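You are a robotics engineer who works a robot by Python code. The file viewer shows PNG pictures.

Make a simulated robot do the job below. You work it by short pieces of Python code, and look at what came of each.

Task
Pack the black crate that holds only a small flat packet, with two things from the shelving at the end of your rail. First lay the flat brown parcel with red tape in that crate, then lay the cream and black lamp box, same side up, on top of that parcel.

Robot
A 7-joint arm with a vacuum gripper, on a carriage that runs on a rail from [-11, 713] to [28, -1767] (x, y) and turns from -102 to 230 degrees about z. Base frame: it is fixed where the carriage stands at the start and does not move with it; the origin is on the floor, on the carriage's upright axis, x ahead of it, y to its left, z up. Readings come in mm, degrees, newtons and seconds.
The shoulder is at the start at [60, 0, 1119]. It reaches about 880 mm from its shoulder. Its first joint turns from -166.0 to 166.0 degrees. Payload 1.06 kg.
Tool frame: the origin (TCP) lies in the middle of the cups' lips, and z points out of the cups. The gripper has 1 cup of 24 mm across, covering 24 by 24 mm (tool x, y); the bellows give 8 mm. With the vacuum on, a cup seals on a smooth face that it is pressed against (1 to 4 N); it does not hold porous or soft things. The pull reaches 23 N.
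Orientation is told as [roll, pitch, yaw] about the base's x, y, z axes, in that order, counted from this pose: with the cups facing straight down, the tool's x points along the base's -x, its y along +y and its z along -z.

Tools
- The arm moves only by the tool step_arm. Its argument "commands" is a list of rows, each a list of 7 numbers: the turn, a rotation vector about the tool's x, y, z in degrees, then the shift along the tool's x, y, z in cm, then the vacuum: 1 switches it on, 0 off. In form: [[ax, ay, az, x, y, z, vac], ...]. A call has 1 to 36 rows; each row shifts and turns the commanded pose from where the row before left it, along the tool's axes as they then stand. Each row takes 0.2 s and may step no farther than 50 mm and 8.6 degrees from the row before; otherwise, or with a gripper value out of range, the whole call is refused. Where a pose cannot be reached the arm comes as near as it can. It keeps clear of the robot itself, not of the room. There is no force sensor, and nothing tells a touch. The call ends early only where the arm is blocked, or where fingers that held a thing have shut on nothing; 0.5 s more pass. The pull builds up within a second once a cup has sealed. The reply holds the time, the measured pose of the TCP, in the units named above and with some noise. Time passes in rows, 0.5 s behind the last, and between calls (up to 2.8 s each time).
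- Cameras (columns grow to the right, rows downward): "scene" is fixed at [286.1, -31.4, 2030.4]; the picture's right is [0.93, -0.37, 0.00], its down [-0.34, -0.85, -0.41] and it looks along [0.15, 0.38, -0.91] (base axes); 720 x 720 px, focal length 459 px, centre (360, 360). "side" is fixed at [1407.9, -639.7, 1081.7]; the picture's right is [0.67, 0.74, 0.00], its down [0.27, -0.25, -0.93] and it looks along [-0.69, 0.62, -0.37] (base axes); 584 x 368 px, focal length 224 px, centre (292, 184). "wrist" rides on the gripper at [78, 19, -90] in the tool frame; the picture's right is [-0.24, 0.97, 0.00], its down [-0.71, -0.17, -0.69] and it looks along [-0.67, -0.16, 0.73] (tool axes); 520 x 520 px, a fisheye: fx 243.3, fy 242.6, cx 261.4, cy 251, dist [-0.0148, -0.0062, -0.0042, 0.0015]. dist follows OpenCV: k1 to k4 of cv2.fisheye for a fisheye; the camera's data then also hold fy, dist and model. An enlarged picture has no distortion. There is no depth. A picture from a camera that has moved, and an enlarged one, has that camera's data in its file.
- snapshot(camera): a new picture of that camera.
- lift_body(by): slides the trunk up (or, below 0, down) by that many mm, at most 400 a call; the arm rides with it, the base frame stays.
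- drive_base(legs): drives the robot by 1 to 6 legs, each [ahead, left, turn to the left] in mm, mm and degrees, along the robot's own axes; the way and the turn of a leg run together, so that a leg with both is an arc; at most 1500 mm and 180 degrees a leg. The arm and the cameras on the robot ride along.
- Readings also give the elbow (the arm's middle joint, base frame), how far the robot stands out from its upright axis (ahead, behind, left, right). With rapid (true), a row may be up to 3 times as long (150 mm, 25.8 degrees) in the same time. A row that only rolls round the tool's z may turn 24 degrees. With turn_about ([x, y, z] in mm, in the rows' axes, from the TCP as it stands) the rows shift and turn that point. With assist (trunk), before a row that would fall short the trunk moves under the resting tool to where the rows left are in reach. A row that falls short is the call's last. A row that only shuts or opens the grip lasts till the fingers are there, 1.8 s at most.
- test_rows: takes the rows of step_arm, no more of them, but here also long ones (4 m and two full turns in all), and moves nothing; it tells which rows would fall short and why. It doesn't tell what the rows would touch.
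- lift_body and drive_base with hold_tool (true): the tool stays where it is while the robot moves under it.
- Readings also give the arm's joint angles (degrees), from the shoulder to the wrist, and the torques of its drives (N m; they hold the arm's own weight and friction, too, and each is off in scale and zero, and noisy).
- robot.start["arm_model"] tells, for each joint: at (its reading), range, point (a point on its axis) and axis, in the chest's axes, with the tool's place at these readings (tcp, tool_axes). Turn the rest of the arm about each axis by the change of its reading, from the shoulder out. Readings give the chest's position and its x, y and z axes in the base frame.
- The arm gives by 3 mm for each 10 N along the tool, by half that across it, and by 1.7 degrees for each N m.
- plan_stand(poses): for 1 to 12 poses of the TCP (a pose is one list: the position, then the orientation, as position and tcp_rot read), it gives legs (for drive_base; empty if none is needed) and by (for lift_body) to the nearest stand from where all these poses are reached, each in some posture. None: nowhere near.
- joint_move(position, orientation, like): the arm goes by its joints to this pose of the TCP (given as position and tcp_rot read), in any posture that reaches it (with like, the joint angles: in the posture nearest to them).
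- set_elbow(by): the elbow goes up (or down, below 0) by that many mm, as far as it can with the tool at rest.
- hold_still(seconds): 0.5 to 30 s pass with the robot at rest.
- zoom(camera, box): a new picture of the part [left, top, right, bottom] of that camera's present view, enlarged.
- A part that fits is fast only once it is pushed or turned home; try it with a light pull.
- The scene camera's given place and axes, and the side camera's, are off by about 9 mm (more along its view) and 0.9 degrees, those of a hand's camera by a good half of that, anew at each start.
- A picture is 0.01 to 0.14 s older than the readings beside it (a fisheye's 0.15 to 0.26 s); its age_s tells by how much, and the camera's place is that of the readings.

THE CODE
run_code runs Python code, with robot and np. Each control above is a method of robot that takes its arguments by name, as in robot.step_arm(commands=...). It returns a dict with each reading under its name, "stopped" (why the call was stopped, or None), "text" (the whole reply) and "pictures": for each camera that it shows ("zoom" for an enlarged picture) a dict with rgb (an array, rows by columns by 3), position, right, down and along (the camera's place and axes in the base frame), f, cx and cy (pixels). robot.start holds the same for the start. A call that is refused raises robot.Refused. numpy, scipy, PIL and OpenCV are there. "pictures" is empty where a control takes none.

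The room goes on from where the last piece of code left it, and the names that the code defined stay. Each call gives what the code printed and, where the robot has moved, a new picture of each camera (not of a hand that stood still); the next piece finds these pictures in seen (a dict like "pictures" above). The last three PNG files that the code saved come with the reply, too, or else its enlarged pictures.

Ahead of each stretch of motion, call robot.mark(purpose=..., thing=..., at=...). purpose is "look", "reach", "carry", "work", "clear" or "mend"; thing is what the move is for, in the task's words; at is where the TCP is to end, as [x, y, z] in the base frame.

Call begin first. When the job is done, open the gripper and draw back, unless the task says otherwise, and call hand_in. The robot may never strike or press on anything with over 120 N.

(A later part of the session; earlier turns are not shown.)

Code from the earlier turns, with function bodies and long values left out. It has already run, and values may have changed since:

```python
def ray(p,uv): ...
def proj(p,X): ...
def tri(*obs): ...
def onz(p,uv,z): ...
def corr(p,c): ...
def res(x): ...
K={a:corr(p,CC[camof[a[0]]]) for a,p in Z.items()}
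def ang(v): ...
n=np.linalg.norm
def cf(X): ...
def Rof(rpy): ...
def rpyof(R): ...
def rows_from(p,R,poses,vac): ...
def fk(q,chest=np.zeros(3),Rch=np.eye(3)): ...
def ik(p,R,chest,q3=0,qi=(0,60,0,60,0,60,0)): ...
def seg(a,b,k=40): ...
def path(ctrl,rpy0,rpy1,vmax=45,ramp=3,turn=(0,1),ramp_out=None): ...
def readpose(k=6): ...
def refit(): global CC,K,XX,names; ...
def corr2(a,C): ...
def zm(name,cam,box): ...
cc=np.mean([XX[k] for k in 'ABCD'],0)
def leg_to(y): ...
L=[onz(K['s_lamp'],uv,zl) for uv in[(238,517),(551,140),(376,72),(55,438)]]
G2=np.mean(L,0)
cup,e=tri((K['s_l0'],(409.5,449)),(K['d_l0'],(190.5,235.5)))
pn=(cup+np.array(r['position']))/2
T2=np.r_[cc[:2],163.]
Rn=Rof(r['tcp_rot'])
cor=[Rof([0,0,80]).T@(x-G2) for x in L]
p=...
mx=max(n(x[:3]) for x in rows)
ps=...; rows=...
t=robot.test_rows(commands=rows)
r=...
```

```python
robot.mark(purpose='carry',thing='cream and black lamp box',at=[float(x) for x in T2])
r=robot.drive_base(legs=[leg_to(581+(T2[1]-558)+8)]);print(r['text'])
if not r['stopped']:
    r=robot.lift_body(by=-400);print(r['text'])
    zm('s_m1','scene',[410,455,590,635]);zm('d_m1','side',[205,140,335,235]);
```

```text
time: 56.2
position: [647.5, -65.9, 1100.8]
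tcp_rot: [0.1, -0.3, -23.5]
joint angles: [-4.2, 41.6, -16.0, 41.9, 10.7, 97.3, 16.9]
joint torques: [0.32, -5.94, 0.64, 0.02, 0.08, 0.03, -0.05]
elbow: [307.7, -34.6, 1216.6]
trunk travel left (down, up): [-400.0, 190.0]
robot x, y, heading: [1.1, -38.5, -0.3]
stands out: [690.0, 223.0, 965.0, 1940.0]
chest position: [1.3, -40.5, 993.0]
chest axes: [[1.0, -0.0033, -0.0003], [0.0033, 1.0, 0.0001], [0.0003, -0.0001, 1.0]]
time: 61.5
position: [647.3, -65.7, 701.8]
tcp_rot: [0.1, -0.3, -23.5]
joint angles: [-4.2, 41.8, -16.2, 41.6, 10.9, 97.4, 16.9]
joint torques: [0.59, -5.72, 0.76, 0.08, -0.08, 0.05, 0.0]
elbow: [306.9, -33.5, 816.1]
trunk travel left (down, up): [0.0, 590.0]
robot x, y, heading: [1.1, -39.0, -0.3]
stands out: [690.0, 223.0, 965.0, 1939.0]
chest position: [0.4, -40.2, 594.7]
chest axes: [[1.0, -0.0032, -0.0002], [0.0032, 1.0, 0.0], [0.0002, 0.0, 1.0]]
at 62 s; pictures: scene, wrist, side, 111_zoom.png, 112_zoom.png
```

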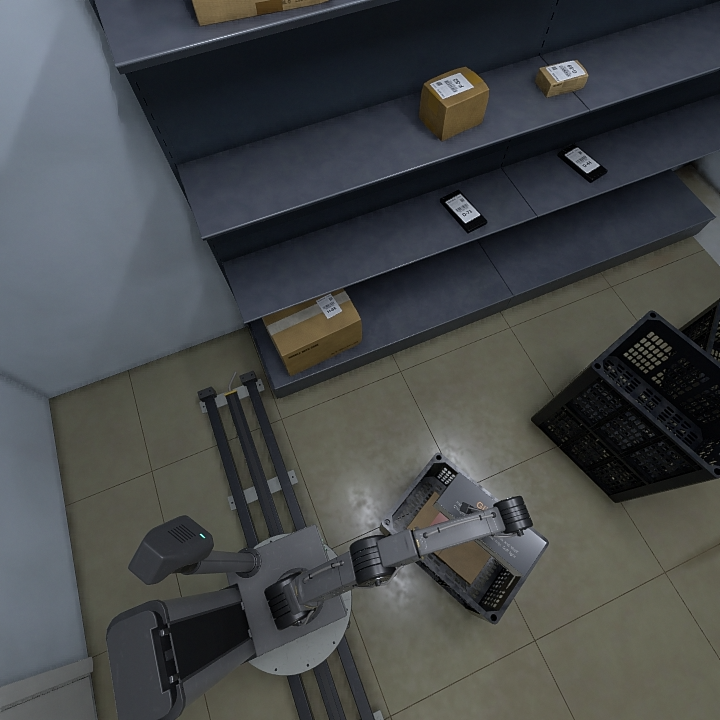

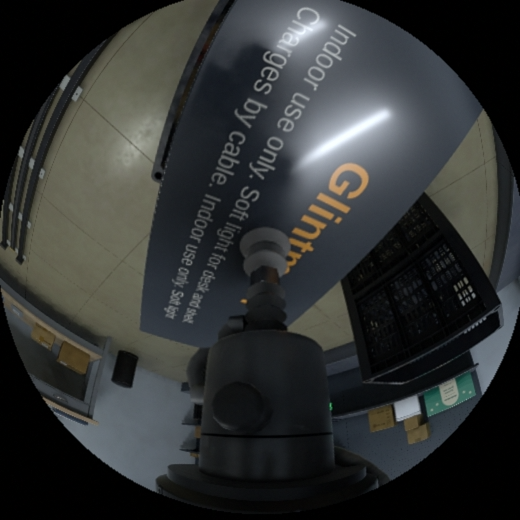

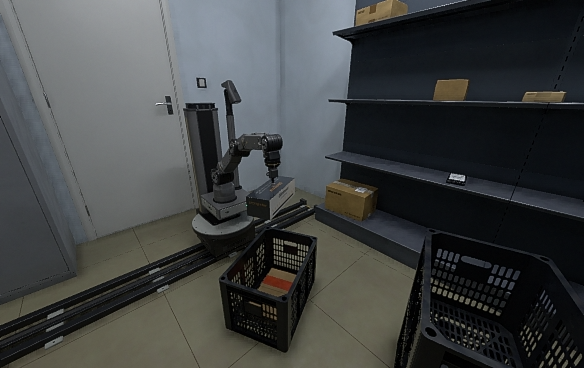

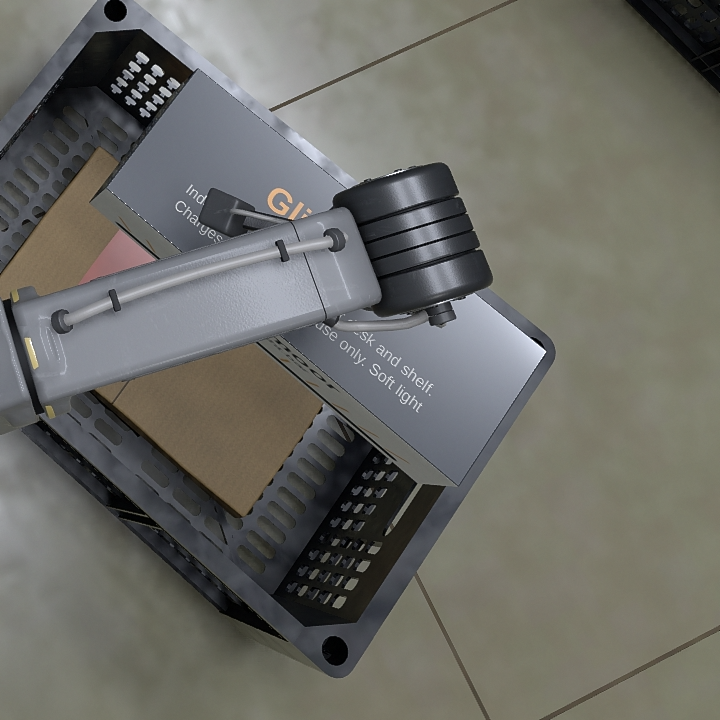

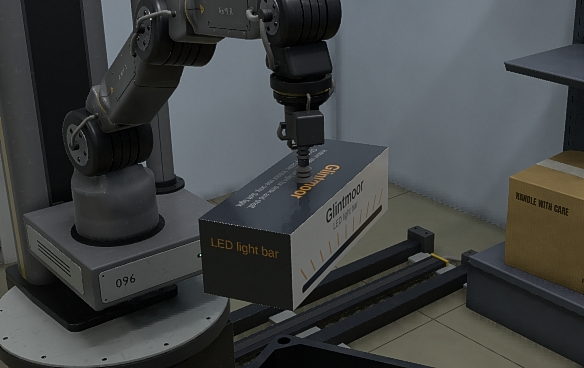

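```python
Q=[tri((K['s_m1'],a),(K['d_m1'],b)) for a,b in[((457,486),(199,218)),((548,351),(290,235)),((197,68),(388,147))]];print(Q)
Q=[x[0] for x in Q];ctr=(Q[0]+Q[2])/2;print('centre',ctr,'angle',ang(Q[1]-Q[2]),ang(Q[1]-Q[0]))
print([ (h,proj(K['d_m1'],Q[1]-[0,0,h])) for h in(88,90,92)])
off=np.array(r['position'])-ctr;print(off)
PC=np.mean([onz(K['s_c4'],uv,72.5) for uv in[(243,182),(493,387),(384,541),(135,323)]],0);print('parcel centre',PC)
T2=np.r_[(PC[:2]+cc[:2])/2+off[:2],162.];dy=-62.7-ang(Q[1]-Q[2]);print(T2,dy)
re=[0,0,r['tcp_rot'][2]+dy]
ps=path([r['position'],[T2[0],T2[1],600],[T2[0],T2[1],450],[T2[0],T2[1],300],[T2[0],T2[1],168]],r['tcp_rot'],re,vmax=40,ramp=3,ramp_out=7,turn=(0,.4))
ps=ps[:-1]+[(np.r_[T2[:2],z],Rof(re)) for z in(166,163.2,162)]
print([round(p[2]) for p,R in ps])
rows=rows_from(r['position'],Rof(r['tcp_rot']),ps,1)
t=robot.test_rows(commands=rows);print(len(rows),t['text'])
if 'every row' in t['text'] and abs(dy)<3 and n(off)<6:
    robot.mark(purpose='carry',thing='cream and black lamp box',at=[float(x) for x in T2])
    r=robot.step_arm(commands=rows);print(r['text'])
    zm('s_m2','scene',[372,445,557,630]);zm('d_m2','side',[225,240,322,301]);
```

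```text
[(array([ 661.2, -219.3,  700.9]), array([0.3, 0.3])), (array([ 758.8, -171.4,  701. ]), array([0.5, 0.5])), (array([627.8,  84.8, 699.7]), array([0.1, 0.1]))]
centre [644.5 -67.2 700.3] angle -62.916173352379374 26.132245628272624
[(88, array([293. , 310.5])), (90, array([293.1, 312.2])), (92, array([293.1, 313.8]))]
[2.8 1.5 1.5]
parcel centre [646.2 -71.8  72.5]
[649.7 -70.5 162. ] 0.2161733523793714
[691, 663, 625, 585, 545, 505, 466, 426, 386, 346, 306, 269, 235, 207, 186, 172, 166, 163, 162]
19 every row is in reach
time: 65.6
position: [651.7, -69.8, 165.0]
tcp_rot: [0.2, 0.2, -23.6]
joint angles: [-2.1, 83.2, -9.4, 56.0, 14.3, 42.0, 13.5]
joint torques: [0.4, -5.48, 1.04, 0.26, 0.09, -0.61, -0.08]
elbow: [394.4, -36.0, 594.0]
joints allow a turn about the tool's z of: [180.0, -210.0]
trunk travel left (down, up): [0.0, 590.0]
robot x, y, heading: [1.1, -39.0, -0.3]
stands out: [701.0, 223.0, 965.0, 1939.0]
chest position: [0.2, -40.2, 594.9]
chest axes: [[1.0, -0.0033, 0.0003], [0.0033, 1.0, 0.0], [-0.0003, 0.0, 1.0]]
at 66 s; pictures: scene, wrist, side, 116_zoom.png, 117_zoom.png
```

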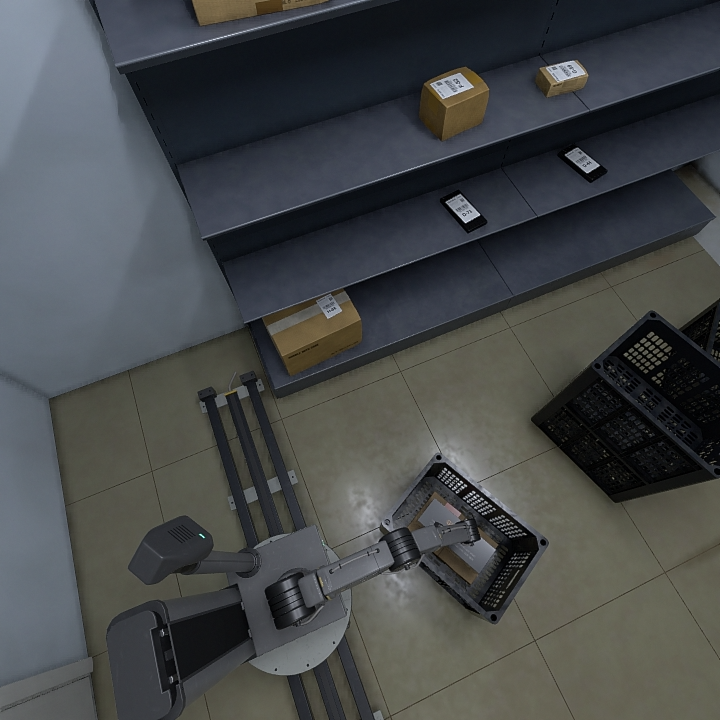

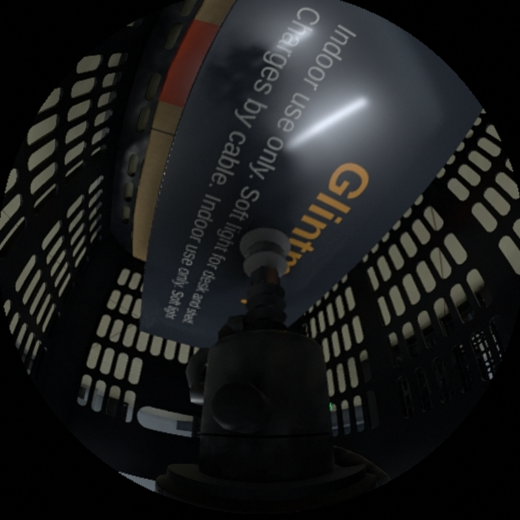

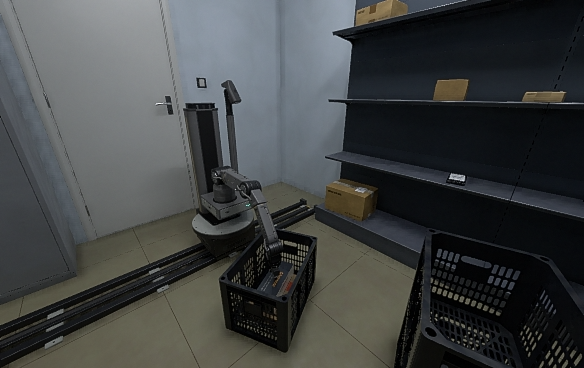

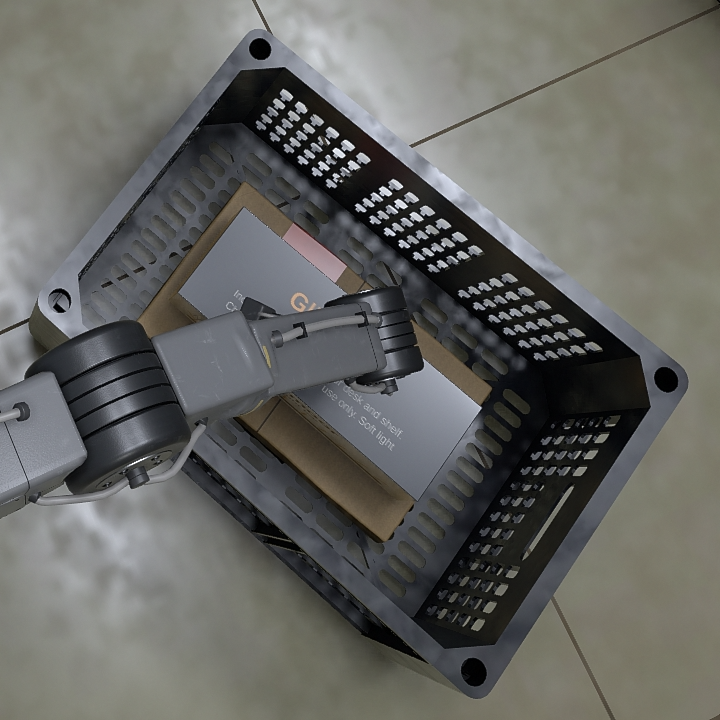

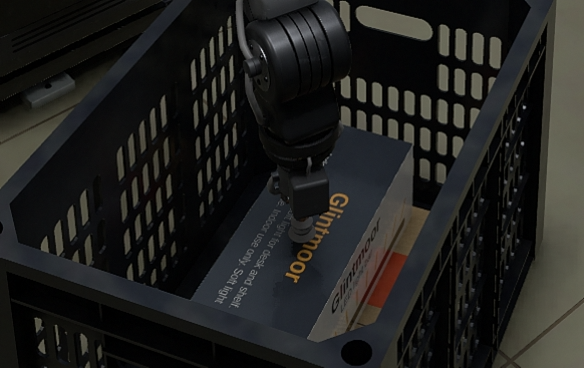

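```python
E=[540,-60,540]
ps=path([r['position'],[651,-70,300],[645,-69,450],E],r['tcp_rot'],r['tcp_rot'],vmax=45,ramp=4,ramp_out=3)
rows=[[0,0,0,0,0,0,0]]*3+rows_from(r['position'],Rof(r['tcp_rot']),ps,0)
robot.mark(purpose='clear',thing='cream and black lamp box',at=E)
r=robot.step_arm(commands=rows);print(r['text'])
zm('s_e','scene',[372,445,557,630]);zm('d_e','side',[225,240,322,301]);zm('w_e','wrist',[130,50,390,290]);
```

```text
time: 70.1
position: [536.2, -57.3, 535.8]
tcp_rot: [0.1, 0.2, -23.5]
joint angles: [-11.1, 23.3, -16.2, 99.1, 7.7, 58.8, 15.5]
joint torques: [-0.03, -12.39, -0.18, -6.18, -0.05, 0.04, -0.01]
elbow: [223.8, -18.8, 884.1]
joints allow a turn about the tool's z of: [190.0, -200.0]
trunk travel left (down, up): [0.0, 590.0]
robot x, y, heading: [1.1, -39.0, -0.3]
stands out: [583.0, 223.0, 965.0, 1939.0]
chest position: [0.3, -40.2, 594.2]
chest axes: [[1.0, -0.0032, 0.0], [0.0032, 1.0, 0.0], [0.0, 0.0, 1.0]]
at 70 s; pictures: scene, wrist, side, 120_zoom.png, 121_zoom.png, 122_zoom.png
```

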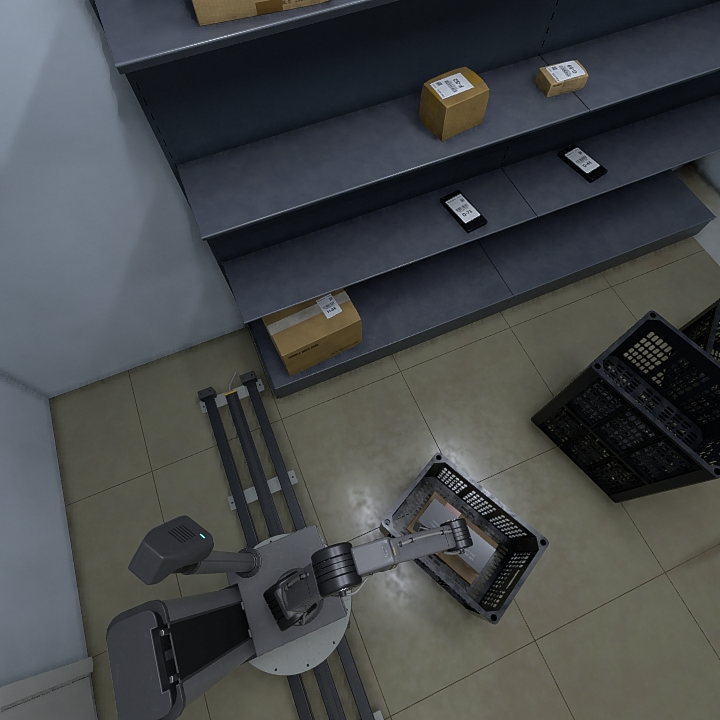

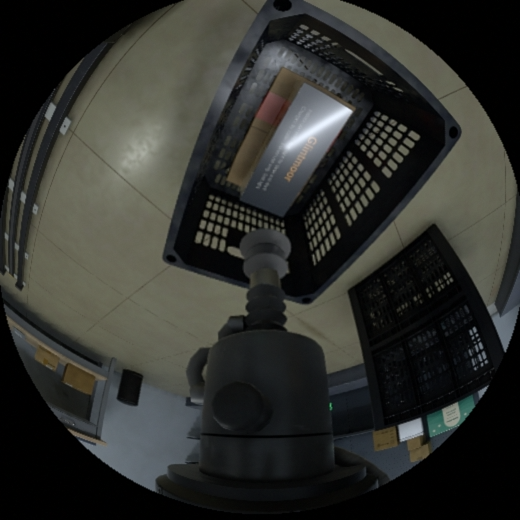

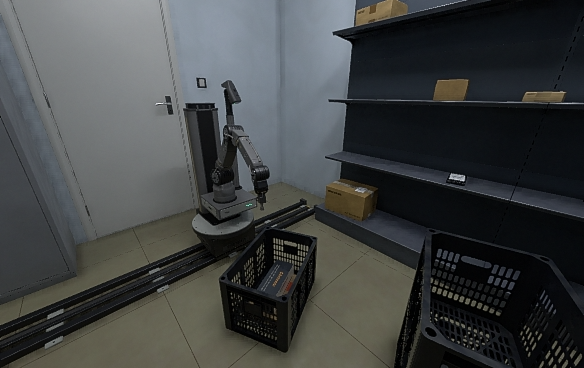

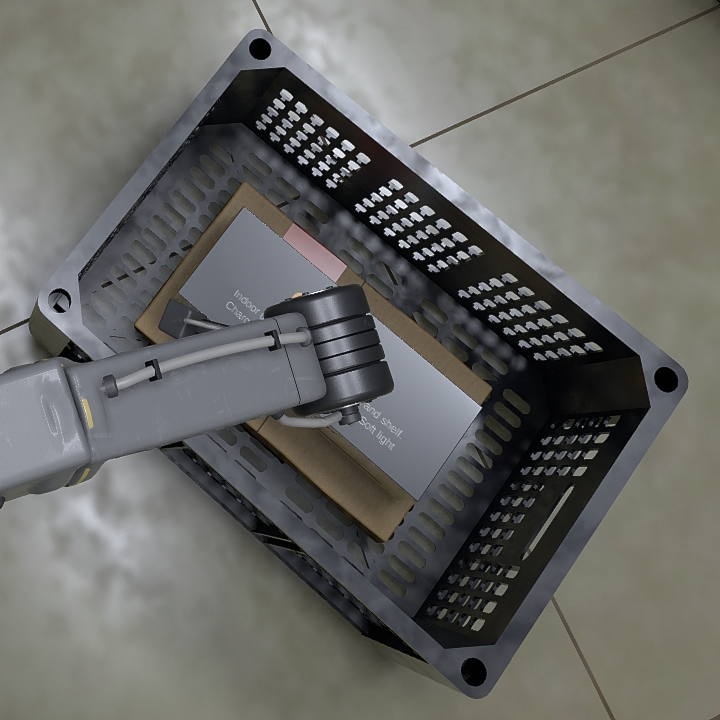

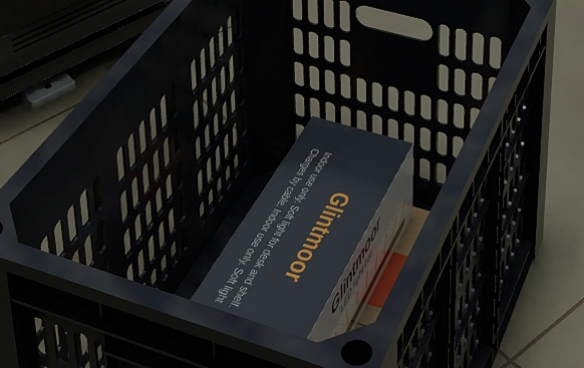

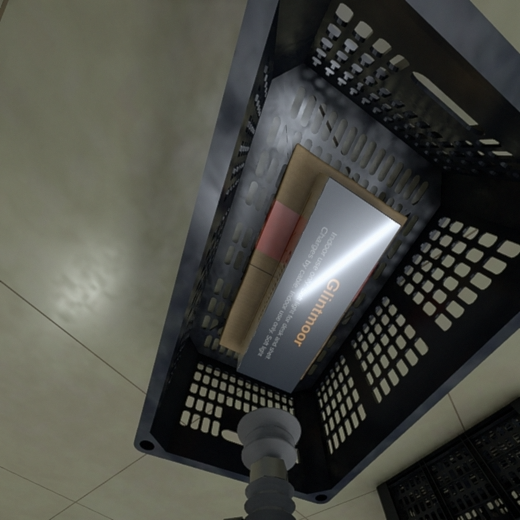

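```python
Q=[onz(K['s_e'],uv,162.5) for uv in[(243,208),(482,405),(416,502),(178,292)]];print([cf(x) for x in Q],cf(np.mean(Q,0)),cf(PC))
print(tri((K['s_e'],(243,208)),(K['d_e'],(413,143))),tri((K['s_e'],(178,292)),(K['d_e'],(312,117))))
```

```text
[array([-143.9,   51.6,  162.5]), array([140.9,  55.4, 162.5]), array([141.7, -56. , 162.5]), array([-144. ,  -54.3,  162.5])] [ -1.3  -0.8 162.5] [-1.  -1.1 72.5]
(array([628.7,  80.2, 162.5]), array([0.9, 0.9])) (array([533.5,  31. , 162.3]), array([0.4, 0.4]))
at 70 s; pictures: none, as the robot has not moved
```

Request:
hand_in()

```text
Handed in.
```

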